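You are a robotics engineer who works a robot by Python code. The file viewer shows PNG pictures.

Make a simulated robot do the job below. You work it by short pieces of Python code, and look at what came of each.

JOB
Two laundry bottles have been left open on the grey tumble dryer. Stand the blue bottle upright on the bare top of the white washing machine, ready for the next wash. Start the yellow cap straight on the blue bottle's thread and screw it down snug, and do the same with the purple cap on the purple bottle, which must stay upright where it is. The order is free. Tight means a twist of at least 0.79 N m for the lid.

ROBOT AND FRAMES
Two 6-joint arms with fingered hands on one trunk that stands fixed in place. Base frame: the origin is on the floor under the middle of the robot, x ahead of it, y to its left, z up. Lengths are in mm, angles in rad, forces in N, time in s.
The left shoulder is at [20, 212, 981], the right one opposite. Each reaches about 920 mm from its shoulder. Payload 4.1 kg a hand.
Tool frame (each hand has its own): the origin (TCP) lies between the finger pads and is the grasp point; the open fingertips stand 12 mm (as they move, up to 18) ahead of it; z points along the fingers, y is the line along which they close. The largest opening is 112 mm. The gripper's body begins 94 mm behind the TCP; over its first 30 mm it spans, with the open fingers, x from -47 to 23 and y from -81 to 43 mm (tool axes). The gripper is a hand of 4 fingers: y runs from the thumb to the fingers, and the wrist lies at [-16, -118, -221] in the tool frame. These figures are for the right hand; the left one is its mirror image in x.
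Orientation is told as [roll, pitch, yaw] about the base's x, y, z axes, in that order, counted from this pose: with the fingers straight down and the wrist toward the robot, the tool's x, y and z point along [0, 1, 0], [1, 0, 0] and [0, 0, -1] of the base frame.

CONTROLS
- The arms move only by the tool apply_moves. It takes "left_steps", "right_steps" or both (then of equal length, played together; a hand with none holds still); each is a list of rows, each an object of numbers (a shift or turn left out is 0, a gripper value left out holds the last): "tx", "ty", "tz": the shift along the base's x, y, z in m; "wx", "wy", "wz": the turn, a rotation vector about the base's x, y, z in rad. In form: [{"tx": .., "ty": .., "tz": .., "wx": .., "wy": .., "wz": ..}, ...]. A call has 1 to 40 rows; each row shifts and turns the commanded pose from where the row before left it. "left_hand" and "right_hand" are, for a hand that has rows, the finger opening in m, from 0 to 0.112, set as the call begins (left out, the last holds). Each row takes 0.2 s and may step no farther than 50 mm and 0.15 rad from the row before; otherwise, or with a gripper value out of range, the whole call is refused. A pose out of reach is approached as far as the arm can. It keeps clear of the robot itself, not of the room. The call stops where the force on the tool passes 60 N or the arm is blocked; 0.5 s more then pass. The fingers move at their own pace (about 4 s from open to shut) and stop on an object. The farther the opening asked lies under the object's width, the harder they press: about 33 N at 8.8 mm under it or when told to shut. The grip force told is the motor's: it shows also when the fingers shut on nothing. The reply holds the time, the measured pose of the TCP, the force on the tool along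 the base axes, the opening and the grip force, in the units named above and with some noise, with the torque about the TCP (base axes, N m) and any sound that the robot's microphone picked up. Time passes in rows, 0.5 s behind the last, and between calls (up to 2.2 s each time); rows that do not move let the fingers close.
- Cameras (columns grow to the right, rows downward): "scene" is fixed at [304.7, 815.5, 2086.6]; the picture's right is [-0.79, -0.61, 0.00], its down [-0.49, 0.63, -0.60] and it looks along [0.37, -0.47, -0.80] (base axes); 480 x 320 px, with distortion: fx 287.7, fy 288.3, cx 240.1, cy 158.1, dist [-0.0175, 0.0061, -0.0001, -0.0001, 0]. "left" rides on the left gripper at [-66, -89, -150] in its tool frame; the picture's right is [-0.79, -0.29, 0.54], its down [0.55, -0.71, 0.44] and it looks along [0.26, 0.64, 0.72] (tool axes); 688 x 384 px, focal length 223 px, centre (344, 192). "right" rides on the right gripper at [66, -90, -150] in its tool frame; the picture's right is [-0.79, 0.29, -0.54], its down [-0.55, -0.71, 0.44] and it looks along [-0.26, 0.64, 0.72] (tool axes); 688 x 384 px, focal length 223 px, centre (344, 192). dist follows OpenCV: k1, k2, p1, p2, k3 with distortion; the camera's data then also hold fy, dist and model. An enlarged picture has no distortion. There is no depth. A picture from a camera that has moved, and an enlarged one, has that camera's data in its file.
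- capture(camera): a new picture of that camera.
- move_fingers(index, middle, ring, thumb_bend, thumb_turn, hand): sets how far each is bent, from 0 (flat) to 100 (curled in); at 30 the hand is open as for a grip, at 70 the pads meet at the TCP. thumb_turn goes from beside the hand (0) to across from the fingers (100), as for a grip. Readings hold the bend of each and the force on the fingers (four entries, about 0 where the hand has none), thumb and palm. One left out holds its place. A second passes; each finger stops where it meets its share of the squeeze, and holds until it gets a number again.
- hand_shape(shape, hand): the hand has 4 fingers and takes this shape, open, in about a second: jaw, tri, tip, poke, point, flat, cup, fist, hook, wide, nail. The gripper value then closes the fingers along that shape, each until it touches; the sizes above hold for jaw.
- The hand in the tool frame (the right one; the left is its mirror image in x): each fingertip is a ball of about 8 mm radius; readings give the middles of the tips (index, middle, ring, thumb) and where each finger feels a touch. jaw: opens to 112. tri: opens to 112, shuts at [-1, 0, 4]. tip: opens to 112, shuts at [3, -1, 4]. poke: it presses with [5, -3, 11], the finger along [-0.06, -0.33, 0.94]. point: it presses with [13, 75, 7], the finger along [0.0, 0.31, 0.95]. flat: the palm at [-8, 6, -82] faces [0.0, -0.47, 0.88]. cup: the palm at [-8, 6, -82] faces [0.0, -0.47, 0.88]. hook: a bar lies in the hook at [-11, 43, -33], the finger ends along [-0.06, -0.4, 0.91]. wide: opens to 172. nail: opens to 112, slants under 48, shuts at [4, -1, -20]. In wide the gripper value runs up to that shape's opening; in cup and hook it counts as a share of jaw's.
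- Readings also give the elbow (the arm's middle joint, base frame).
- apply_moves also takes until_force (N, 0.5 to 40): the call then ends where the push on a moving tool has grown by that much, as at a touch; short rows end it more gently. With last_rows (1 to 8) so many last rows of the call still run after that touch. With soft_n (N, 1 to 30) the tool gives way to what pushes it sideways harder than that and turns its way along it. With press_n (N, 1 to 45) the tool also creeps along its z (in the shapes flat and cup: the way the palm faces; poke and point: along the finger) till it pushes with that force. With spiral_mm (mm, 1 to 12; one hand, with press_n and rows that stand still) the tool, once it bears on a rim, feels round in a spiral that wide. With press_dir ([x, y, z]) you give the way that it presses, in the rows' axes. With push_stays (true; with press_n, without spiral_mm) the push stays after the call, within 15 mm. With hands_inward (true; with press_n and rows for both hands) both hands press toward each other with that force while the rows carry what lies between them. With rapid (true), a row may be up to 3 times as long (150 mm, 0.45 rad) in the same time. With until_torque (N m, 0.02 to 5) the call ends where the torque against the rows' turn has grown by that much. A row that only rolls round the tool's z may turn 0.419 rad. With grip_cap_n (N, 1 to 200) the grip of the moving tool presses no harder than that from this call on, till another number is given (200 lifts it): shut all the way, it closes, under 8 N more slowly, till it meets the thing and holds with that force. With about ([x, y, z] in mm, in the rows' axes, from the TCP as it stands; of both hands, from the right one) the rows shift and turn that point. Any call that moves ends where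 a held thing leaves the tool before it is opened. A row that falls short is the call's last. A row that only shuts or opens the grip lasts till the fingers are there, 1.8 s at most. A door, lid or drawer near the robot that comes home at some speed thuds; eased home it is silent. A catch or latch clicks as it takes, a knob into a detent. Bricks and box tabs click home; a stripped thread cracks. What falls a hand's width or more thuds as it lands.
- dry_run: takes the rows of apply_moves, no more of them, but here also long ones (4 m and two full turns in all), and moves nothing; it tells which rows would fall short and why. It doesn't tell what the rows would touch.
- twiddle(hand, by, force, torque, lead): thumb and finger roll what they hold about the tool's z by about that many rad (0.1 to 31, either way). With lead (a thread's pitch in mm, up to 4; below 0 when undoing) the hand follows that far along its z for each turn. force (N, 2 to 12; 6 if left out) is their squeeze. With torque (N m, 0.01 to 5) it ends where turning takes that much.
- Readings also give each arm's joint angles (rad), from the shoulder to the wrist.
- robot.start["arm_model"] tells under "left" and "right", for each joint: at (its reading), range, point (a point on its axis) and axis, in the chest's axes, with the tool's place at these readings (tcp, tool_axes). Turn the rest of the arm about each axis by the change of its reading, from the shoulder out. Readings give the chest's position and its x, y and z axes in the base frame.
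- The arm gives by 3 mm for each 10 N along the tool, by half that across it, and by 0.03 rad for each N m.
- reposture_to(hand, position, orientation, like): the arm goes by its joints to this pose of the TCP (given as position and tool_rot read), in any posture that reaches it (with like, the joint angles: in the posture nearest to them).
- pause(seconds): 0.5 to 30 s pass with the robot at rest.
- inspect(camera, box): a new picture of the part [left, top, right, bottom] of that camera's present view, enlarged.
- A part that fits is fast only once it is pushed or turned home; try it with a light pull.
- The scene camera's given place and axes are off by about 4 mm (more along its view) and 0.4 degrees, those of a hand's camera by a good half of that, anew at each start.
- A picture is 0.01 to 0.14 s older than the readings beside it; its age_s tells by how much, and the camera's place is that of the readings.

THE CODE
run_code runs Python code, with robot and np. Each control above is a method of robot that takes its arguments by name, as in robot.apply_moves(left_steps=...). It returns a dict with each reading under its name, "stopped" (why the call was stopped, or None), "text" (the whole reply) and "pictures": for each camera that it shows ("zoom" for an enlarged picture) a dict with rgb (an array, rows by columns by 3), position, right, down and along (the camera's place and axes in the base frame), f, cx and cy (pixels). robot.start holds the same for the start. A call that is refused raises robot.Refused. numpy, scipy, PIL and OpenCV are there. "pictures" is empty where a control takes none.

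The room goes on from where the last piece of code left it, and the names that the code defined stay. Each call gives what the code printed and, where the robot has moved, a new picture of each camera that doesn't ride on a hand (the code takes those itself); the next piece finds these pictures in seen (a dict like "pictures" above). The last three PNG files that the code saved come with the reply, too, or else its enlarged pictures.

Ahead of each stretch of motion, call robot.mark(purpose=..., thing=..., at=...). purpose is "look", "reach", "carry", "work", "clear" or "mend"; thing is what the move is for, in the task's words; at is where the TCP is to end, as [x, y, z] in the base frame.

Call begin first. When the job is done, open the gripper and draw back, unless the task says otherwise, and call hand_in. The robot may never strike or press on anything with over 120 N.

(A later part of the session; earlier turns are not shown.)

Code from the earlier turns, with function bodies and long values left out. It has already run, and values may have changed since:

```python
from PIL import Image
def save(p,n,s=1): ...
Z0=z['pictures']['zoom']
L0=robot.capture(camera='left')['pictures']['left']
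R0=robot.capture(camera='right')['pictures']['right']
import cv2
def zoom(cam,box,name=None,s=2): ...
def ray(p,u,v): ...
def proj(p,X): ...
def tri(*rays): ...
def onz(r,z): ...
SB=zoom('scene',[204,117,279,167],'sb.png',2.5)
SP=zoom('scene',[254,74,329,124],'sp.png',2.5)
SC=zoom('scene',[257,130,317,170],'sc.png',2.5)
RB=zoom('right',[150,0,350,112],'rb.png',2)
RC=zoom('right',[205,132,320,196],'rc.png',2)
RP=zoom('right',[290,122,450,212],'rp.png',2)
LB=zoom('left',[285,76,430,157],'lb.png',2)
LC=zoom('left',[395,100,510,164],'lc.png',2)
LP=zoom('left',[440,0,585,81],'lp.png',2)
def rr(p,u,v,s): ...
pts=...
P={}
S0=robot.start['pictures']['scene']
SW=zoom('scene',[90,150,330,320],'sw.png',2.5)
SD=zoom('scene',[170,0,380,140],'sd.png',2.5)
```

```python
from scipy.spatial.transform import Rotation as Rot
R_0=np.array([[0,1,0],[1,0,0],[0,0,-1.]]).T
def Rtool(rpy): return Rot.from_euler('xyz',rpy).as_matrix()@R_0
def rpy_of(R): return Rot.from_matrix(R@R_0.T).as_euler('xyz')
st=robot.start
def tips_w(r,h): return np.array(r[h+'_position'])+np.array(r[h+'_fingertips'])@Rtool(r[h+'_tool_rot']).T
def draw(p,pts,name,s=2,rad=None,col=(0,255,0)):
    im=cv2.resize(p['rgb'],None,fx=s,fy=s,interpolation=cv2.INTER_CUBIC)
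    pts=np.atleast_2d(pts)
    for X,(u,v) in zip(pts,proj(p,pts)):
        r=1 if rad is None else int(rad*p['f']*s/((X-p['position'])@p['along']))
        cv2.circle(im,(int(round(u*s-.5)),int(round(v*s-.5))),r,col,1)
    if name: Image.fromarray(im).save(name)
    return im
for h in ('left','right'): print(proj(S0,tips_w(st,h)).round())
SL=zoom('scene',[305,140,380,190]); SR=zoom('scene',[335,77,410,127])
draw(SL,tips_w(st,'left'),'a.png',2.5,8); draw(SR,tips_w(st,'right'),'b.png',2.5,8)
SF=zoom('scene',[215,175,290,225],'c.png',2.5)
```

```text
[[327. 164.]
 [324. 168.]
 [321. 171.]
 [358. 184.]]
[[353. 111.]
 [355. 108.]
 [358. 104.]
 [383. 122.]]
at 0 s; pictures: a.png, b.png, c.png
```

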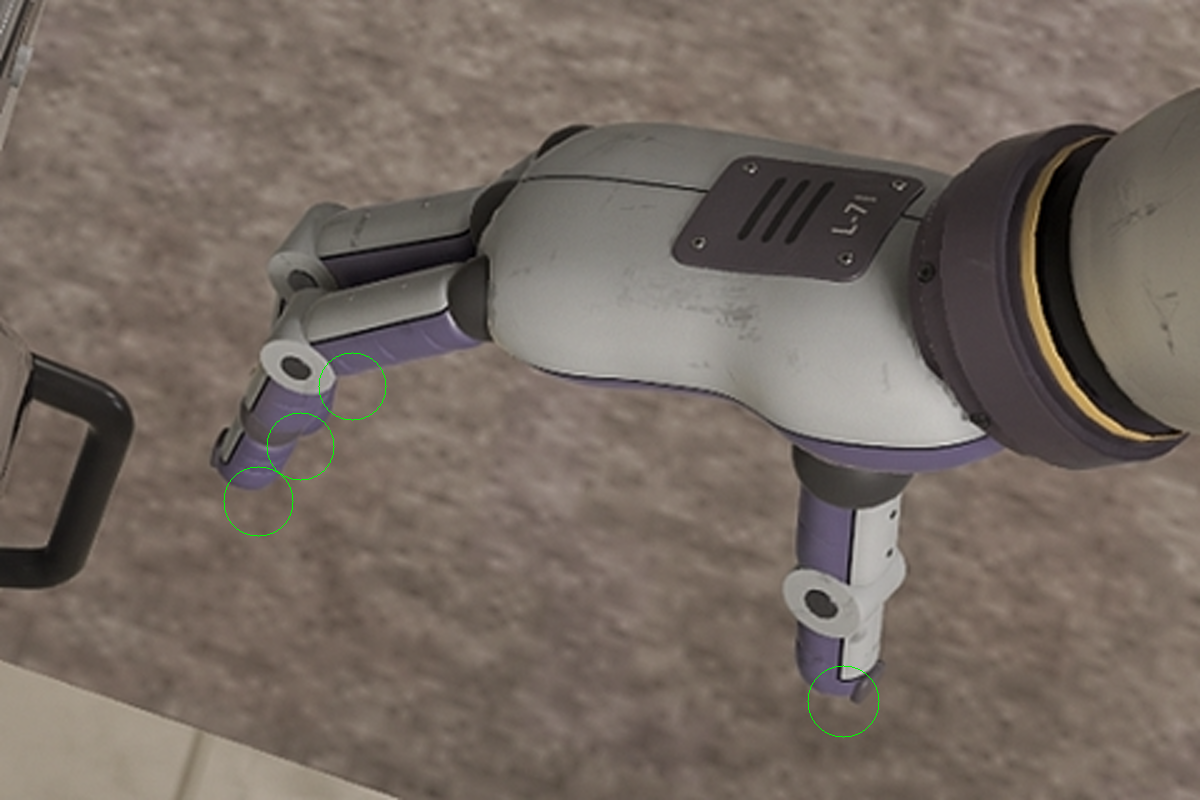

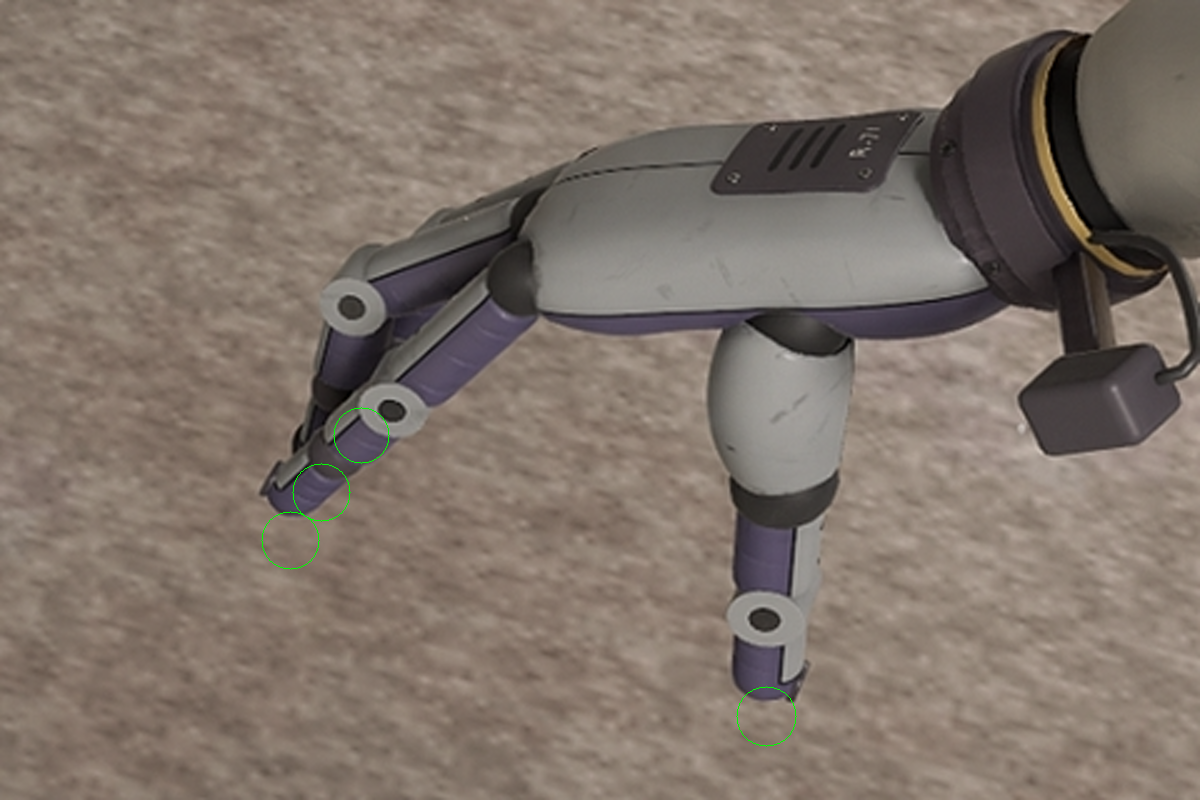

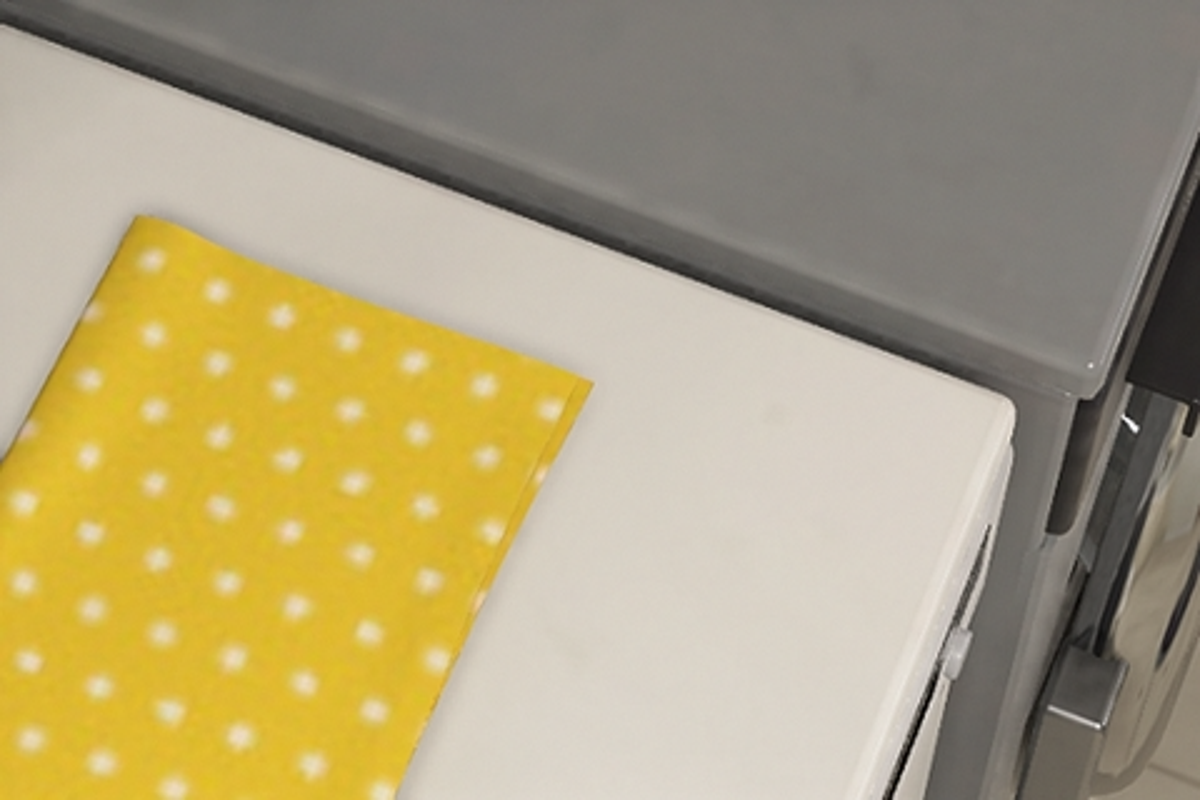

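```python
RF=zoom('right',[10,40,225,160],'a.png',2)
LF=zoom('left',[290,165,450,255]); draw(LF,tips_w(st,'left'),'b.png',2,8)
draw(RP,tips_w(st,'right'),'c.png',2,8);
```

```text
at 0 s; pictures: a.png, b.png, c.png
```

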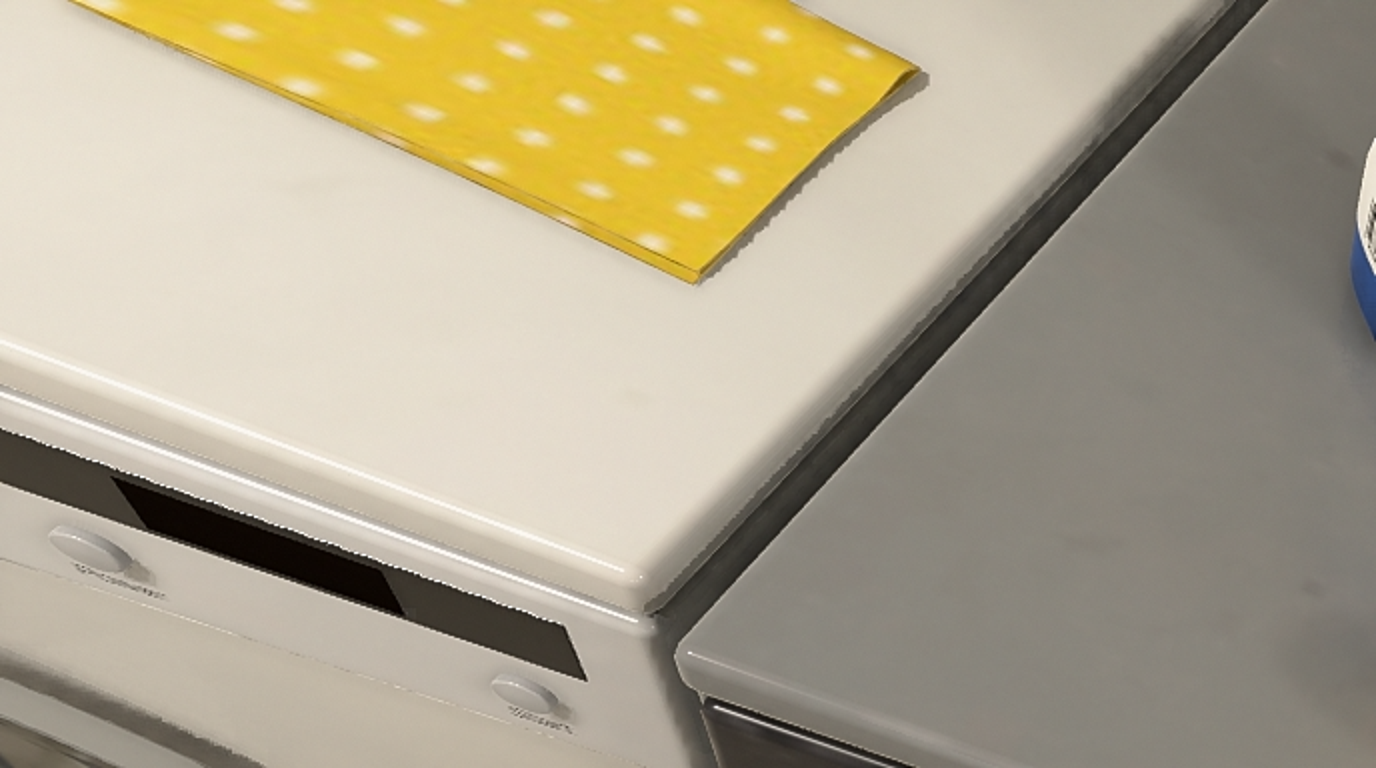

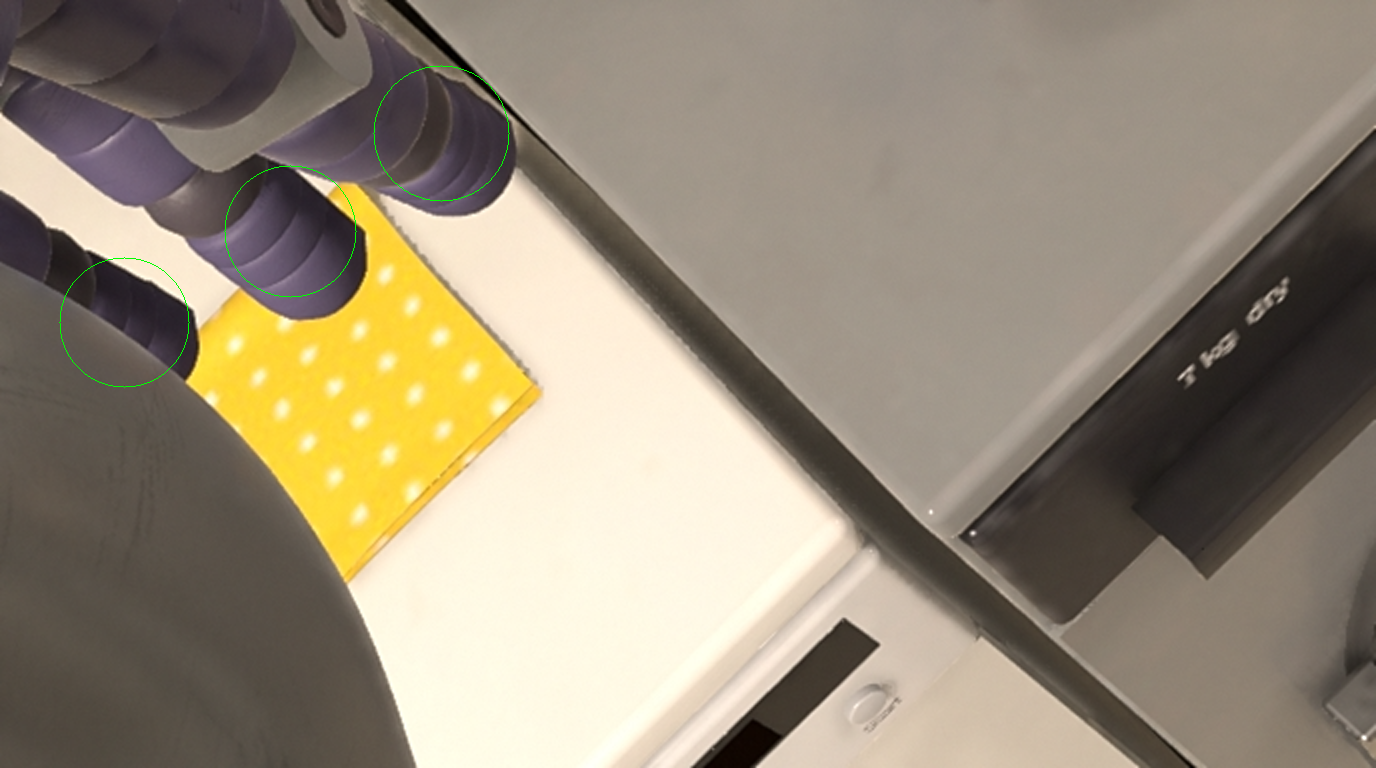

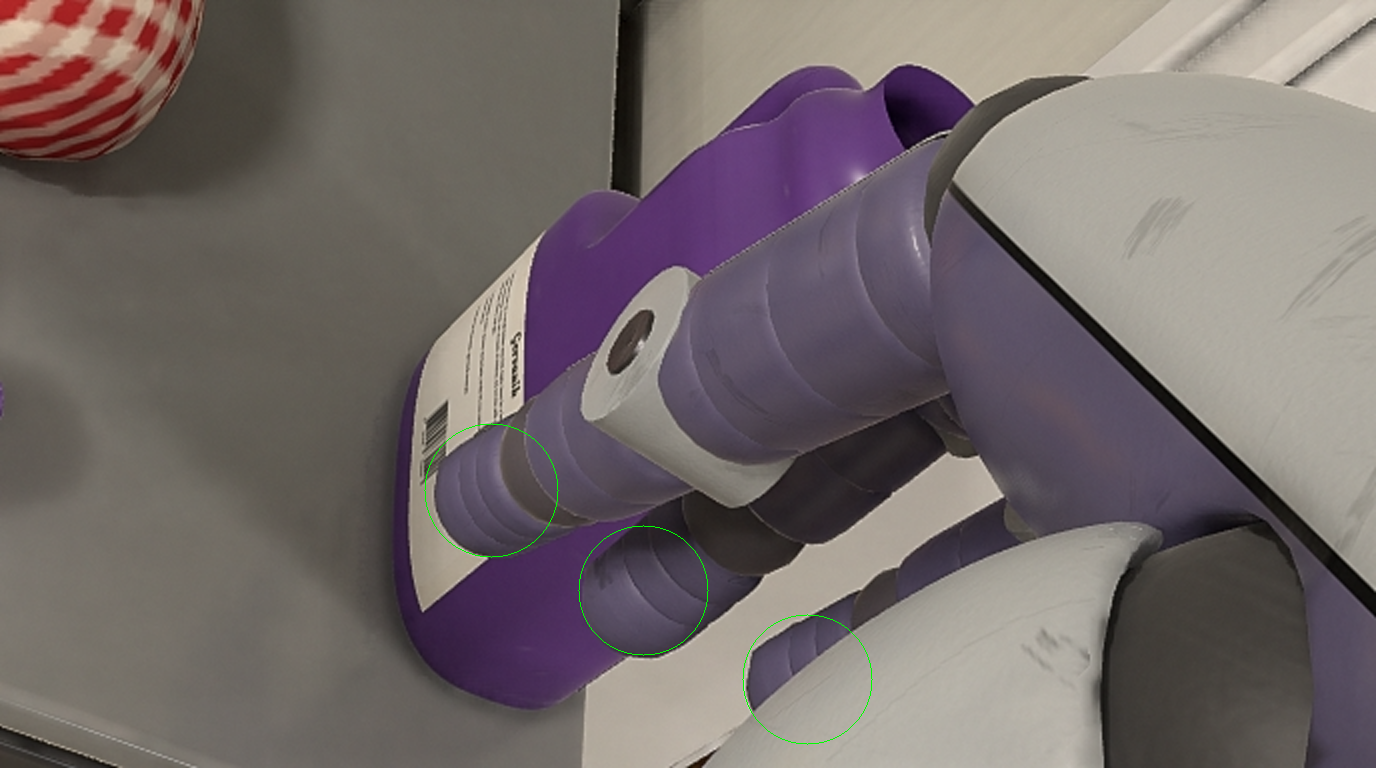

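```python
from scipy.optimize import least_squares
for p in (S0,Z0,SB,SP,SC,SW,SD,SL,SR,SF): p['cam']='scene'
for p in (R0,RB,RC,RP,RF): p['cam']='right'
for p in (L0,LB,LC,LP,LF): p['cam']='left'
CAMS=['scene','left','right']
CAL={c:np.zeros(6) for c in CAMS}
def cor(p,cal=None):
    c=(cal or CAL)[p['cam']]
    M=np.stack([p['right'],p['down'],p['along']],1)
    M2=M@Rot.from_rotvec(c[:3]).as_matrix()
    q=dict(p); q['right'],q['down'],q['along']=M2.T; q['position']=p['position']+M@c[3:]
    return q
def o(p,u,v,s=None,sig=2.):
    s=s or (2.5 if p['cam']=='scene' else 2)
    return (p,u/s,v/s,sig/s)
OBS={
'bneck':[o(SB,570,180),o(RB,722,86),o(LB,441,131)],
'ycap':[o(SC,553,502),o(RC,468,248),o(LC,500,516)],
'pcap':[o(SC,658,247),o(RC,890,413),o(LC,805,195)],
'blabelBR':[o(SB,714,636),o(RB,574,653),o(LB,868,622)],
'blabelTR':[o(SB,715,463),o(RB,620,468),o(LB,742,444)],
'plabelBR':[o(SP,712,739),o(RP,422,612),o(LP,739,604)],
'plabelTR':[o(SP,746,588),o(LP,746,341)],
'plabelTL':[o(SP,397,501),o(LP,276,329)],
'plabelBL':[o(SP,374,650),o(LP,308,558)],
'dryerBL':[o(RB,497,174,sig=4),o(LB,274,610,sig=4),o(SW,468,50,sig=3)],
'dryerFL':[o(RF,689,654,sig=3),o(LF,931,512,sig=3),o(SF,1090,366,sig=3)],
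'dot0':[o(SF,550,410),o(RF,652,242),o(LF,499,406)],
'dot1':[o(SF,483,385),o(RF,691,209),o(LF,470,371)],
'dot2':[o(SF,414,362),o(RF,727,175),o(LF,440,337)],
'dot6':[o(SF,151,260),o(RF,857,51)],
'clothc':[o(SF,594,382),o(RF,696,284),o(LF,541,395)],
'button':[o(SF,958,654,sig=4),o(RF,523,697,sig=3),o(LF,871,707,sig=3)],
}
tl,tr=tips_w(st,'left'),tips_w(st,'right')
KNOWN=[(tl[2],o(SL,249,456,sig=5)),(tl[3],o(SL,835,661,sig=5)),(tr[0],o(SR,292,489,sig=5)),(tr[3],o(SR,762,672,sig=5)),
(tr[0],o(RP,497,491,sig=8)),(tr[1],o(RP,647,592,sig=8)),(tl[0],o(LF,455,148,sig=8)),(tl[1],o(LF,304,255,sig=8))]
def BA(verbose=True):
    global CAL
    names=list(OBS)
    x0=np.concatenate([CAL[c] for c in CAMS]+[tri(*[ray(cor(p),u,v) for p,u,v,s in OBS[n]])[0] for n in names])
    sg={'scene':[.007]*3+[4,4,6],'left':[.004]*3+[2.3]*3,'right':[.004]*3+[2.3]*3}
    def f(x):
        cal={c:x[6*i:6*i+6] for i,c in enumerate(CAMS)}
        r=[cal[c]/sg[c] for c in CAMS]; ch={}
        def cc(p):
            if id(p) not in ch: ch[id(p)]=cor(p,cal)
            return ch[id(p)]
        for i,n in enumerate(names):
            for p,u,v,s in OBS[n]: r.append((proj(cc(p),x[18+3*i:21+3*i])[0]-[u,v])/s)
        for X,(p,u,v,s) in KNOWN: r.append((proj(cc(p),X)[0]-[u,v])/s)
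        return np.concatenate(r)
    s=least_squares(f,x0,x_scale='jac',loss='soft_l1',f_scale=2)
    CAL={c:s.x[6*i:6*i+6] for i,c in enumerate(CAMS)}
    sd=np.sqrt(np.diag(np.linalg.inv(s.jac.T@s.jac)))
    for i,n in enumerate(names): P[n]=s.x[18+3*i:21+3*i]
    if verbose:
        for c in CAMS: print(c,np.degrees(CAL[c][:3]).round(2),CAL[c][3:].round(1))
        for i,n in enumerate(names): print(n,P[n].round(1),sd[18+3*i:21+3*i].round(1),tri(*[ray(cor(p),u,v) for p,u,v,s_ in OBS[n]])[1])
        print('rms',np.sqrt(np.mean(s.fun**2)),s.fun[-2*len(KNOWN):].round(1))
BA()
def rc(p,u,v,s=None):
    _,u,v,_=o(p,u,v,s); return ray(cor(p),u,v)
```

```text
scene [-0.62  0.07 -0.1 ] [ 2.  -0.5  5.5]
left [ 0.06 -0.02 -0.06] [-1.4 -1.6 -1.2]
right [-0.03  0.02 -0.02] [-0.4 -0.1 -1.5]
bneck [ 859.2   98.7 1087.8] [2.1 1.1 1.7] [0.2, 0.3, 0.1]
ycap [671.1 -41.1 888.5] [1.7 1.  2.2] [0.4, 0.1, 0.3]
pcap [ 693.5 -127.5  892.7] [1.8 1.1 2.4] [0.2, 0.2, 0.3]
blabelBR [813.4  81.6 886.3] [2.2 1.2 2.4] [0.6, 0.6, 0.2]
blabelTR [815.6  81.5 973.5] [2.1 1.1 2. ] [0.1, 0.3, 0.3]
plabelBR [ 747.9 -313.   874.6] [2.5 2.1 3.2] [0.1, 0.2, 0.2]
plabelTR [ 748.9 -313.6  948.5] [2.4 2.2 2.9] [0.1, 0.1]
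plabelTL [ 869.  -275.3  948.9] [2.8 2.  2.9] [0.1, 0.1]
plabelBL [ 869.4 -275.5  874.1] [3.  2.2 3.4] [0.1, 0.1]
dryerBL [1091.3  297.5  852.3] [5.1 2.6 4.1] [0.8, 1.7, 1.0]
dryerFL [549.8 153.6 848.1] [1.5 1.2 2.4] [0.2, 0.5, 0.4]
dot0 [667.4 269.  855.5] [1.8 1.4 2.3] [0.3, 0.0, 0.3]
dot1 [688.1 274.7 855.4] [1.9 1.5 2.4] [0.1, 0.1, 0.2]
dot2 [709.2 281.2 855.3] [2.  1.5 2.4] [0.2, 0.1, 0.3]
dot6 [792.1 304.7 859.5] [2.3 1.6 2.6] [0.3, 0.3]
clothc [663.6 252.5 853.1] [1.8 1.4 2.3] [0.5, 0.9, 0.8]
button [543.8 218.  762.5] [1.7 1.5 2.9] [0.2, 0.4, 0.6]
rms 0.4044575477408694 [ 0.2  0.3  0.3 -0.5 -0.4  0.5  1.1 -0.5 -0.4 -0.1 -0.3 -0.2 -0.1  0.2
 -0.  -1. ]
at 0 s; pictures: none, as the robot has not moved
```

```python
def fitcircle(rays,x0,fixz=None):
    def f(x):
        z=fixz or x[2]; out=[]
        for r in rays:
            X=onz(r,z); d=X[:2]-x[:2]; n=np.append(d/np.linalg.norm(d),0); t=np.cross([0,0,1],n)
            m=np.cross(r[1],t); m/=np.linalg.norm(m)
            out.append((np.linalg.norm(d)-x[3])*abs(m@n))
        return out
    s=least_squares(f,x0); return s.x.round(1),np.round(s.fun,1)
pr=[rc(SP,*q) for q in [(587,110),(746,126),(660,67),(672,168),(610,79),(722,88),(612,152),(725,157)]]+[rc(RP,*q) for q in [(884,88),(906,65),(948,81),(973,103),(897,138)]]
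print('pneck',fitcircle(pr,[790,-350,1140,25]))
br=[rc(SB,*q) for q in [(495,182),(645,178),(570,124),(570,236)]]+[rc(RB,*q) for q in [(650,49),(671,32),(793,122),(770,139)]]+[rc(LB,*q) for q in [(376,170),(398,192),(504,90),(483,68)]]
print('bneck',fitcircle(br,[859,98,1088,22]))
def mask(p,col):
    h=cv2.cvtColor(p['rgb'],cv2.COLOR_RGB2HSV).astype(int)
    if col=='y': m=(h[...,0]>12)&(h[...,0]<32)&(h[...,1]>140)
    if col=='p': m=(h[...,0]>125)&(h[...,0]<160)&(h[...,1]>75)
    if col=='b': m=(h[...,0]>100)&(h[...,0]<120)&(h[...,1]>90)
    return cv2.morphologyEx(m.astype(np.uint8),cv2.MORPH_OPEN,np.ones((3,3)))
def biggest(m):
    cs,_=cv2.findContours(m,cv2.RETR_EXTERNAL,cv2.CHAIN_APPROX_NONE); return max(cs,key=cv2.contourArea)[:,0,:]+.5
th=np.linspace(0,2*np.pi,120,endpoint=False); DIR=np.stack([np.cos(th),np.sin(th)],1)
def ring(c,r,z): return np.c_[c[0]+r*DIR[:,0],c[1]+r*DIR[:,1],np.full(len(th),z)]
for col,n in (('y','ycap'),('p','pcap')):
    H=[(cor(p),(biggest(mask(p,col))@DIR.T).max(0)+.3) for p in (SC,RC,LC)]
    def f(x):
        M=np.r_[ring(x,x[4],x[2]),ring(x,x[5],x[3]-2),ring(x,x[5]-2,x[3])]
        return np.concatenate([(proj(p,M)@DIR.T).max(0)-h for p,h in H])
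    s=least_squares(f,[*P[n][:2],850,P[n][2],25,25]); print(n,s.x.round(1),s.fun.std())
for n,q in dict(washFR=(SF,1008,400),washF2=(SF,860,800),washF3=(SW,700,780),washBR=(SW,461,62),washBL=(SW,118,568),cl1=(SF,594,382),cl2=(SW,673,497),cl3=(SW,526,435),cl4=(SW,666,180),dryBR=(SD,333,527),dryFR=(SP,964,682),spray=(SW,560,715)).items():
    print(n,onz(rc(*q),851).round())
print('blue base',[onz(rc(*q),853)[:2].round() for q in [(SB,440,728),(SB,500,741),(SB,600,729),(SB,700,690),(RB,560,706),(RB,630,734),(RB,680,722),(LB,760,706),(LB,880,680),(LB,945,630)]])
print('purple base',[onz(rc(*q),853)[:2].round() for q in [(SP,360,668),(SP,430,707),(SP,550,742),(SP,680,763),(SP,745,750),(RP,402,620),(RP,450,685),(RP,535,709),(LP,650,654),(LP,820,618),(LP,930,520)]])
RW=zoom('right',[340,0,640,168],'a.png',2)
RW2=zoom('right',[300,170,460,260],'b.png',2)
```

```text
pneck (array([ 2989.3, -6962. ,  1474. ,  7446.8]), array([ 1.7, -1.9, -9.6,  9.2, -5.2, -8.2,  8.7,  4.9, -3.7, -0.8,  3.2,
        5.2, -3.4]))
bneck (array([ 859.3,   98.7, 1088.2,   21.8]), array([-0.1,  0.1,  0.1, -0.1,  0.1, -0.4,  0. ,  0.4,  0.4,  0. , -0.5,
        0. ]))
ycap [672.3 -41.3 852.3 888.9  24.5  24.2] 0.7192826005028023
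pcap [ 694.3 -127.5  852.9  893.7   28.    27.7] 0.6195115995743617
washFR [562. 180. 851.]
washF2 [525. 313. 851.]
washF3 [429. 704. 851.]
washBR [1086.  315.  851.]
washBL [936. 890. 851.]
cl1 [664. 252. 851.]
cl2 [590. 542. 851.]
cl3 [735. 582. 851.]
cl4 [808. 291. 851.]
dryBR [1240. -273.  851.]
dryFR [ 697. -418.  851.]
spray [550. 738. 851.]
blue base [array([875., 147.]), array([857., 139.]), array([834., 115.]), array([817.,  82.]), array([818.,  84.]), array([828.,  58.]), array([852.,  49.]), array([848., 130.]), array([822.,  90.]), array([824.,  63.])]
purple base [array([ 878., -284.]), array([ 847., -283.]), array([ 802., -295.]), array([ 759., -315.]), array([ 743., -336.]), array([ 758., -314.]), array([ 745., -341.]), array([ 758., -376.]), array([ 772., -307.]), array([ 747., -335.]), array([ 753., -369.])]
at 0 s; pictures: a.png, b.png
```

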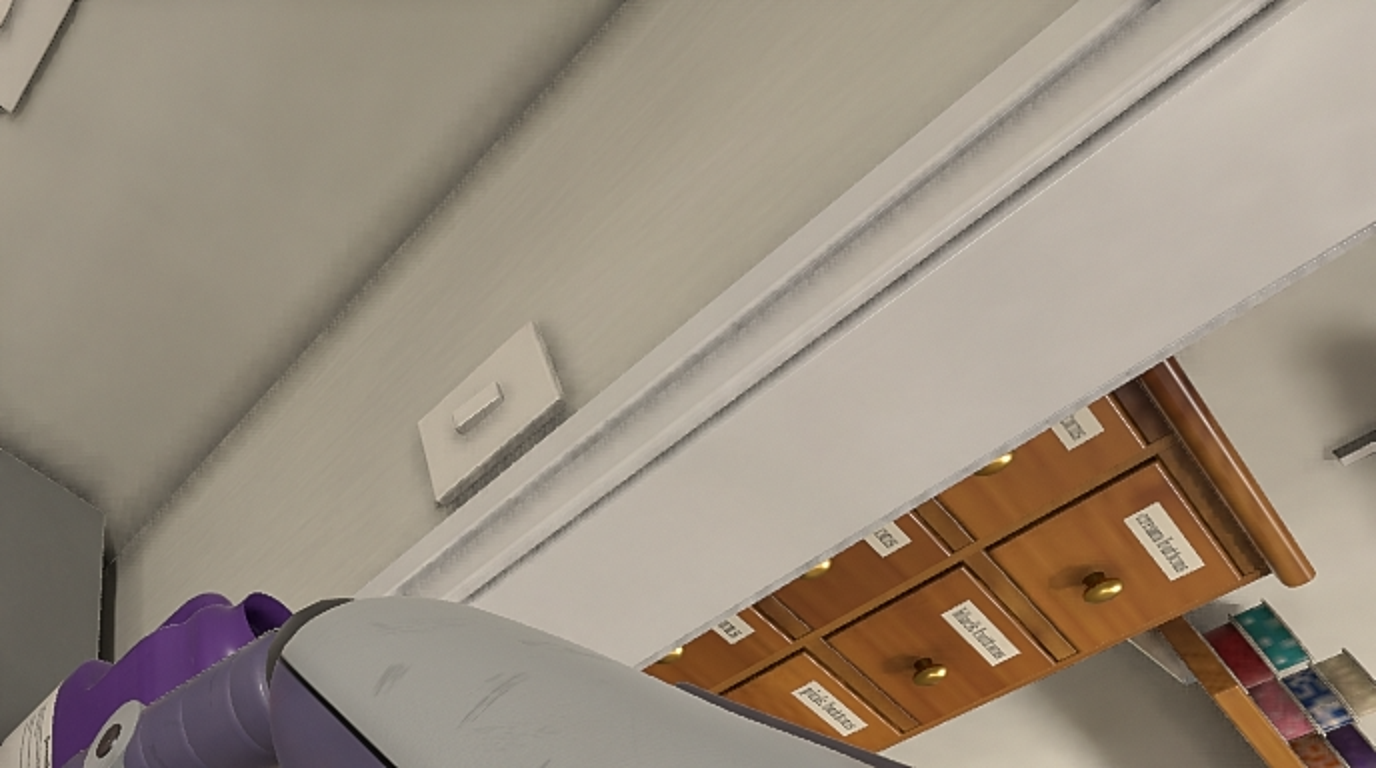

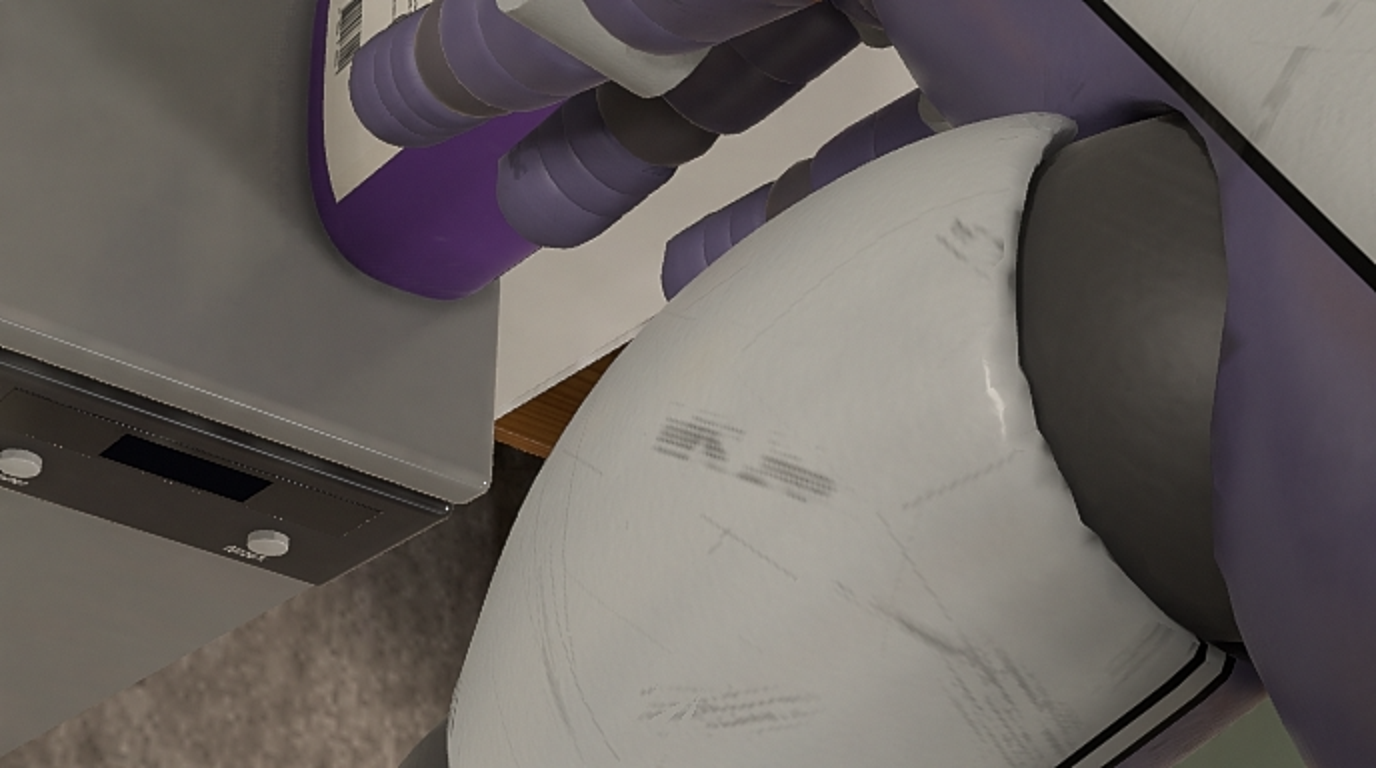

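```python
X,e=tri(rc(SP,667,118),rc(RP,935,120)); print(X,e)
print('pneck',fitcircle(pr,[*X,25]))
def vline(*rays):
    return tri(*[(np.array([o_[0],o_[1],0]),np.array([d[0],d[1],0])/np.hypot(d[0],d[1])) for o_,d in rays])
print('casing far edge',vline(rc(SD,655,290),rc(RW,600,396)))
print('casing near edge',vline(rc(SD,735,225),rc(RW,760,381)))
print('jamb outer',vline(rc(SD,756,260),rc(RW,1000,460),rc(LP,1000,240)))
print('switch',tri(rc(SD,548,227),rc(RW,533,322)),tri(rc(SD,626,329),rc(RW,437,502)))
AM=st['arm_model']; CH=np.array([0,0,981.])
def fk(h,q,full=False):
    m=AM[h]; R=np.eye(3); t=np.zeros(3); ps=[];ax=[]
    for i in range(7):
        p=np.array(m['point'][i]); a=np.array(m['axis'][i])
        ps.append(R@p+t+CH); ax.append(R@a)
        if np.linalg.norm(a)<.5: continue
        Ri=cv2.Rodrigues(a/np.linalg.norm(a)*(q[i]-m['at'][i]))[0]
        t=R@(p-Ri@p)+t; R=R@Ri
    pos=R@np.array(m['tcp'])+t+CH; Rt=R@np.array(m['tool_axes']).T
    return (pos,Rt,np.array(ps),np.array(ax)) if full else (pos,Rt)
JI=[0,1,3,4,5,6]
def ik(h,pos,R,q0,it=80):
    q=np.array(q0,float); rg=np.array(AM[h]['range'])
    for k in range(it):
        p,Rt,ps,ax=fk(h,q,True)
        e=np.r_[(pos-p)/300,cv2.Rodrigues(R@Rt.T)[0].ravel()]
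        if np.linalg.norm(e)<2e-4: break
        J=np.r_[np.cross(ax[JI],(p-ps[JI])/300).T,ax[JI].T]
        dq=J.T@np.linalg.solve(J@J.T+1e-3*np.eye(6),e)
        dq*=min(1,.3/np.abs(dq).max())
        q[JI]+=dq; q=np.clip(q,rg[:,0],rg[:,1])
    return q,np.linalg.norm(e)
for h in ('left','right'):
    q=np.array(st[h+'_joint angles']); print(fk(h,q)[0],st[h+'_position'])
for e_ in (.035,.1,.2,.3,.5,.7,1.):
    out=[]
    for j5 in (-2.5,-1.57,-.7,0,.7,1.57,2.5):
        q=np.array(st['right_joint angles']); q[3]=e_; q[4]=j5; _,_,ps,_=fk('right',q,True); out.append(round(np.linalg.norm(ps[5]-ps[1])))
    print(e_,out)
```

```text
[ 817.43600828 -324.40460018 1108.72753035] [2.1, 2.1]
pneck (array([ 821.4, -332.6, 1103.8,   26.1]), array([-0.2,  0.2,  0.4, -0.9,  0. , -0.1, -0.3, -0.3,  0.7,  0.4, -0.3,
       -0.5,  0.7]))
Traceback (most recent call last):
  File "code10", line 6, in <module>
    print('casing far edge',vline(rc(SD,655,290),rc(RW,600,396)))
                                                 ~~^^^^^^^^^^^^
  File "code8", line 64, in rc
    _,u,v,_=o(p,u,v,s); return ray(cor(p),u,v)
            ~^^^^^^^^^
  File "code8", line 15, in o
    s=s or (2.5 if p['cam']=='scene' else 2)
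                   ~^^^^^^^
KeyError: 'cam'
at 0 s; pictures: none, as the robot has not moved
```

```python
def zoom(cam,box,name=None,s=None):
    p=robot.inspect(camera=cam,box=[float(b) for b in box])['pictures']['zoom']; p['cam']=cam
    if name: save(p,name,s or (2.5 if cam=='scene' else 2))
    return p
def cap(cam,name=None):
    p=robot.capture(camera=cam)['pictures'][cam]; p['cam']=cam
    if name: save(p,name,2.5 if cam=='scene' else 2)
    return p
def zat(cam,X,w,name=None):
    p=cap(cam); u,v=proj(cor(p),np.array(X,float))[0]; H,W=p['rgb'].shape[:2]; h=w*H/W
    l=np.clip(u-w/2,0,W-w); t=np.clip(v-h/2,0,H-h)
    return zoom(cam,[round(l),round(t),round(l+w),round(t+h)],name)
RW['cam']=RW2['cam']='right'
print('casing far edge',vline(rc(SD,655,290),rc(RW,600,396)))
print('casing near edge',vline(rc(SD,735,225),rc(RW,760,381)))
print('jamb outer',vline(rc(SD,756,260),rc(RW,1000,460),rc(LP,1000,240)))
print('switch',tri(rc(SD,548,227),rc(RW,533,322)),tri(rc(SD,626,329),rc(RW,437,502)))
AM=st['arm_model']; CH=np.array([0,0,981.])
def fk(h,q,full=False):
    m=AM[h]; R=np.eye(3); t=np.zeros(3); ps=[];ax=[]
    for i in range(7):
        p=np.array(m['point'][i]); a=np.array(m['axis'][i])
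        ps.append(R@p+t+CH); ax.append(R@a)
        if np.linalg.norm(a)<.5: continue
        Ri=cv2.Rodrigues(a/np.linalg.norm(a)*(q[i]-m['at'][i]))[0]
        t=R@(p-Ri@p)+t; R=R@Ri
    pos=R@np.array(m['tcp'])+t+CH; Rt=R@np.array(m['tool_axes']).T
    return (pos,Rt,np.array(ps),np.array(ax)) if full else (pos,Rt)
JI=[0,1,3,4,5,6]
def ik(h,pos,R,q0,it=80):
    q=np.array(q0,float); rg=np.array(AM[h]['range'])
    for k in range(it):
        p,Rt,ps,ax=fk(h,q,True)
        e=np.r_[(pos-p)/300,cv2.Rodrigues(R@Rt.T)[0].ravel()]
        if np.linalg.norm(e)<2e-4: break
        J=np.r_[np.cross(ax[JI],(p-ps[JI])/300).T,ax[JI].T]
        dq=J.T@np.linalg.solve(J@J.T+1e-3*np.eye(6),e)
        dq*=min(1,.3/np.abs(dq).max())
        q[JI]+=dq; q=np.clip(q,rg[:,0],rg[:,1])
    return q,np.linalg.norm(e)
for h in ('left','right'):
    q=np.array(st[h+'_joint angles']); print(fk(h,q)[0],st[h+'_position'])
for e_ in (.035,.1,.2,.3,.5,.7,1.):
    out=[]
    for j5 in (-2.5,-1.57,-.7,0,.7,1.57,2.5):
        q=np.array(st['right_joint angles']); q[3]=e_; q[4]=j5; _,_,ps,_=fk('right',q,True); out.append(round(np.linalg.norm(ps[5]-ps[1])))
    print(e_,out)
zoom('scene',[300,50,480,290],'a.png');
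```

```text
casing far edge (array([ 940.91816237, -391.24585695,    0.        ]), [0.0, 0.0])
casing near edge (array([ 883.86660023, -413.55887869,    0.        ]), [0.0, 0.0])
jamb outer (array([ 913.79165551, -535.87672037,    0.        ]), [0.6, 1.3, 1.9])
switch (array([1047.19806448, -367.84633968, 1242.53405794]), [0.2, 0.2]) (array([ 963.0574238 , -386.13171497, 1160.47027949]), [0.8, 0.8])
[ 367.82716858  136.05330448 1223.49624473] [368.3, 136.0, 1223.3]
[ 411.65067945 -213.78552104 1223.62059666] [412.1, -214.0, 1222.4]
0.035 [658, 659, 658, 657, 656, 656, 657]
0.1 [661, 662, 661, 659, 657, 655, 657]
0.2 [664, 667, 665, 660, 656, 653, 656]
0.3 [666, 670, 667, 660, 653, 649, 653]
0.5 [665, 671, 665, 654, 643, 636, 644]
0.7 [657, 666, 658, 642, 626, 618, 628]
1.0 [633, 646, 634, 613, 591, 578, 592]
at 0 s; pictures: a.png
```

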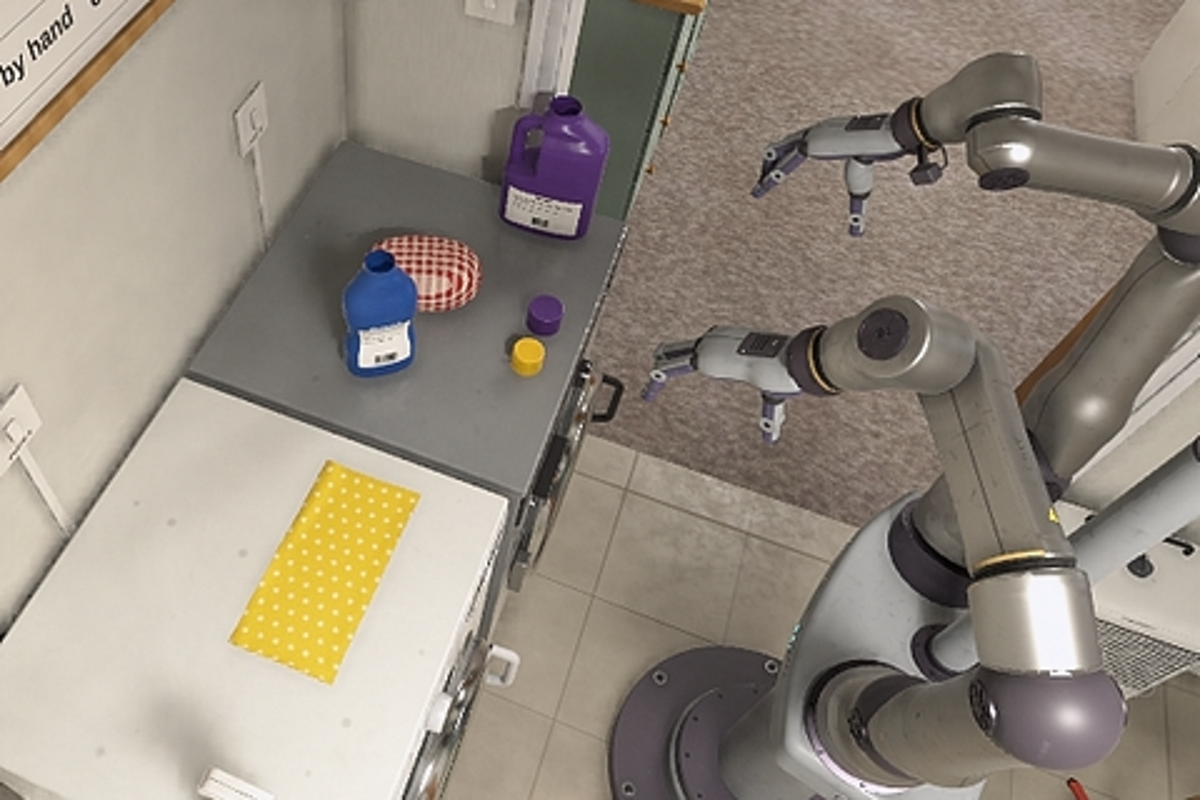

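```python
a=tri(rc(SB,543,640),rc(LB,678,617)); b=tri(rc(SB,654,616),rc(LB,781,599)); print(a,b)
zz=(a[0][2]+b[0][2])/2
for A,B in (((SB,543,640),(SB,654,616)),((LB,678,617),(LB,781,599))):
    d=onz(rc(*A),zz)-onz(rc(*B),zz); print('az',np.degrees(np.arctan2(d[1],d[0])))
d=onz(rc(SB,468,517),973.5)-onz(rc(SB,715,463),973.5); print('az label',np.degrees(np.arctan2(d[1],d[0])),onz(rc(SB,468,517),973.5))
baz=np.arctan2(d[1],d[0])
# visual hull sections
def hull(ps,col,c,az,zs,R=100):
    g=np.arange(-R,R+1,1.); U,V=np.meshgrid(g,g); ms=[]
    for p in ps:
        m=mask(p,col); hs=cv2.cvtColor(p['rgb'],cv2.COLOR_RGB2HSV)
        cnt=(biggest(m)-.5).astype(np.int32); mm=np.zeros_like(m); cv2.fillPoly(mm,[cv2.convexHull(cnt)],1)
        m2=np.zeros_like(m); cv2.fillPoly(m2,[cnt],1); m2|=(mm&(hs[...,2]>165)).astype(np.uint8)
        m3=np.zeros_like(m); cv2.fillPoly(m3,[(biggest(cv2.morphologyEx(m2,cv2.MORPH_CLOSE,np.ones((15,15))))-.5).astype(np.int32)],1); ms.append(m3)
    for z in zs:
        X=np.c_[c[0]+U.ravel()*np.cos(az)-V.ravel()*np.sin(az),c[1]+U.ravel()*np.sin(az)+V.ravel()*np.cos(az),np.full(U.size,z)]
        ok=np.ones(U.size,bool)
        for p,m in zip(ps,ms):
            uv=proj(cor(p),X).astype(int); ok&=m[np.clip(uv[:,1],0,m.shape[0]-1),np.clip(uv[:,0],0,m.shape[1]-1)]>0
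        ok=ok.reshape(U.shape)
        if ok[R].any() and ok[:,R].any(): print(z,'long',g[ok[R]][[0,-1]],'thick',g[ok[:,R]][[0,-1]])
hull([SB,RB,LB],'b',P['bneck'],baz,range(860,1090,15))
def Rside(az,al,h='right'):
    az,al=np.radians([az,al]); z=np.array([np.cos(az)*np.cos(al),np.sin(az)*np.cos(al),-np.sin(al)])
    y=np.array([np.sin(az),-np.cos(az),0])*(1 if h=='right' else -1)
    return np.stack([np.cross(y,z),y,z],1)
from scipy.spatial.transform import Slerp
def track(h,q,poses,n=12,pr=True):
    p0,R0_=fk(h,q)
    for p1,R1 in poses:
        sl=Slerp([0,1],Rot.from_matrix([R0_,R1])); me=0; md=0
        for t in np.linspace(0,1,n+1)[1:]:
            q2,e=ik(h,p0+(p1-p0)*t,sl(t).as_matrix(),q); me=max(me,e); md=max(md,np.abs(q2-q).max()); q=q2
        if pr:
            ps=fk(h,q,True)[2]; print(np.round(p1),q.round(2),'err %.3f dq %.2f'%(me,md),'elb',ps[3].round(),'wr',ps[5].round())
        p0,R0_=p1,R1
    return q
qR=np.array(st['right_joint angles']); qL=np.array(st['left_joint angles'])
Cc=np.array([-1,0,9.])
def at(C,R,c=Cc): return (np.array(C,float)-R@c,R)
for al in (10,20,25):
    print('blue',al)
    Rb=Rside(np.degrees(baz),al)
    track('right',qR,[at([859-110*np.cos(baz),99-110*np.sin(baz),1010],Rb),at([859,99,975],Rb),at([859,99,1000],Rb),at([599,297,1000],Rside(104.3,al)),at([599,297,975],Rside(104.3,al))])
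print('left')
q=track('left',qL,[(np.array([672,-41,960.]),Rtool([0,0,-.3])),(np.array([672,-41,880.]),Rtool([0,0,-.3])),(np.array([599,297,1110.]),Rtool([0,0,.3]))])
track('left',q,[(np.array([599,297,1110.]),Rtool([0,0,y])) for y in (.8,1.1,1.3,1.5,1.6)],3)
track('left',q,[(np.array([599,297,1110.]),Rtool([0,0,y])) for y in (-.4,-.8,-1,-1.2,-1.4)],3);
```

```text
(array([844.00124669, 131.90828329, 911.51411042]), [0.0, 0.0]) (array([823.77354791, 100.31626458, 907.83796292]), [0.2, 0.2])
az 52.99838025958657
az 52.74969758289593
az label 53.49540073080064 [862.5196686  145.11041172 973.5       ]
860 long [-55.  53.] thick [-51.  32.]
875 long [-57.  54.] thick [-51.  39.]
890 long [-57.  55.] thick [-48.  42.]
905 long [-56.  55.] thick [-45.  44.]
920 long [-53.  56.] thick [-44.  44.]
935 long [-52.  53.] thick [-47.  44.]
950 long [-53.  51.] thick [-51.  44.]
965 long [-50.  50.] thick [-52.  41.]
980 long [-54.  54.] thick [-51.  40.]
995 long [-57.  55.] thick [-49.  42.]
1010 long [-56.  55.] thick [-43.  42.]
1025 long [-52.  55.] thick [-39.  42.]
1040 long [-46.  49.] thick [-37.  42.]
1055 long [-37.  42.] thick [-32.  38.]
1070 long [-31.  32.] thick [-29.  33.]
1085 long [-23.  22.] thick [-24.  27.]
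blue 10
[ 788.    4. 1013.] [-0.12  0.94  0.    0.97 -2.86 -0.01  3.  ] err 1.010 dq 1.17 elb [ 339. -242. 1173.] wr [ 613. -140. 1165.]
[854.  92. 978.] [-0.    2.06  0.    0.03 -2.19 -1.3   3.  ] err 1.902 dq 1.30 elb [ 332. -140.  787.] wr [618. -81. 739.]
[ 854.   92. 1003.] [-0.01  2.06  0.    0.03 -2.17 -1.33  3.  ] err 1.953 dq 0.00 elb [ 332. -138.  788.] wr [618. -79. 741.]
[ 601.  289. 1003.] [-0.31  2.06  0.    0.03 -2.08 -1.41  3.  ] err 1.879 dq 0.03 elb [317. -51. 820.] wr [582.  81. 802.]
[601. 289. 978.] [-0.3   2.06  0.    0.03 -2.09 -1.39  3.  ] err 1.189 dq 0.00 elb [317. -53. 819.] wr [583.  77. 800.]
blue 20
[ 789.    4. 1014.] [-0.1   0.91  0.    1.2  -2.86  0.13  3.  ] err 0.873 dq 0.81 elb [ 334. -250. 1181.] wr [ 595. -134. 1119.]
[854.  92. 979.] [-0.24  1.29  0.    0.78 -2.61  0.18  3.  ] err 0.885 dq 0.10 elb [ 378. -154. 1074.] wr [ 636.  -16. 1042.]
[ 854.   92. 1004.] [-0.26  1.27  0.    0.8  -2.46  0.18  3.  ] err 0.639 dq 0.01 elb [ 373. -149. 1086.] wr [ 634.  -13. 1066.]
[ 601.  289. 1004.] [-0.54  1.06  0.    1.42 -1.09 -0.49  1.91] err 0.861 dq 2.08 elb [ 313.  -99. 1183.] wr [ 539.   53. 1064.]
[601. 289. 979.] [-0.53  1.09  0.    1.43 -1.03 -0.52  1.83] err 0.000 dq 0.01 elb [ 319.  -94. 1173.] wr [ 539.   53. 1039.]
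blue 25
[ 789.    4. 1015.] [-0.14  0.9   0.    1.29 -2.86  0.21  3.  ] err 0.819 dq 0.65 elb [ 332. -239. 1186.] wr [ 580. -107. 1106.]
[854.  93. 980.] [-0.29  1.29  0.    0.82 -2.17  0.21  3.  ] err 0.825 dq 0.13 elb [ 372. -136. 1082.] wr [ 636.   -4. 1059.]
[ 854.   93. 1005.] [-0.32  1.26  0.    0.81 -1.98  0.22  3.  ] err 0.171 dq 0.02 elb [ 367. -130. 1093.] wr [ 636.   -4. 1083.]
[ 601.  290. 1005.] [-0.55  1.04  0.    1.4  -1.2  -0.41  1.97] err 0.728 dq 2.12 elb [ 310. -100. 1189.] wr [ 538.   59. 1083.]
[601. 290. 980.] [-0.54  1.07  0.    1.42 -1.11 -0.43  1.87] err 0.000 dq 0.01 elb [ 314.  -95. 1180.] wr [ 538.   59. 1058.]
left
[672. -41. 960.] [-0.53  0.93  0.    1.17 -0.67  0.66  0.57] err 0.000 dq 0.15 elb [ 296.  128. 1218.] wr [ 564.   10. 1181.]
[672. -41. 880.] [-0.46  0.98  0.    1.37 -0.95  0.45  0.86] err 0.000 dq 0.03 elb [ 314.  135. 1199.] wr [ 564.   10. 1101.]
[ 599.  297. 1110.] [-0.22  0.38  0.    1.4  -0.77  0.93  0.75] err 0.000 dq 0.08 elb [ 187.  290. 1306.] wr [ 481.  278. 1331.]
[ 599.  297. 1110.] [-0.29  0.47  0.    1.34 -0.96  1.22  1.31] err 0.000 dq 0.22 elb [ 213.  265. 1297.] wr [ 505.  224. 1331.]
[ 599.  297. 1110.] [-0.32  0.58  0.    1.19 -0.98  1.45  1.53] err 0.000 dq 0.08 elb [ 242.  243. 1280.] wr [ 531.  199. 1331.]
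[ 599.  297. 1110.] [-0.33  0.67  0.    1.03 -0.97  1.61  1.64] err 0.000 dq 0.06 elb [ 266.  226. 1263.] wr [ 551.  187. 1331.]
[ 599.  297. 1110.] [-0.33  0.79  0.    0.8  -0.97  1.79  1.71] err 0.000 dq 0.09 elb [ 295.  205. 1234.] wr [ 574.  180. 1331.]
[ 599.  297. 1110.] [-0.32  0.89  0.    0.59 -0.99  1.9   1.7 ] err 0.000 dq 0.09 elb [ 317.  190. 1207.] wr [ 586.  178. 1331.]
[ 599.  297. 1110.] [-0.09  0.45  0.    1.06 -0.12  1.05 -0.38] err 0.000 dq 0.40 elb [ 214.  304. 1287.] wr [ 497.  358. 1331.]
[ 599.  297. 1110.] [-0.02  0.63  0.    0.64  0.12  1.44 -0.85] err 0.000 dq 0.18 elb [ 268.  303. 1246.] wr [ 529.  393. 1331.]
[ 599.  297. 1110.] [ 0.    0.79  0.    0.28  0.2   1.73 -0.99] err 0.016 dq 0.18 elb [ 310.  293. 1203.] wr [ 544.  404. 1329.]
[ 599.  297. 1110.] [ 0.01  0.78  0.    0.33  0.25  1.79 -1.17] err 0.084 dq 0.06 elb [ 307.  298. 1205.] wr [ 548.  407. 1318.]
[ 599.  297. 1110.] [ 0.02  0.79  0.    0.33  0.28  1.85 -1.34] err 0.134 dq 0.06 elb [ 310.  298. 1201.] wr [ 554.  406. 1309.]
at 0 s; pictures: none, as the robot has not moved
```

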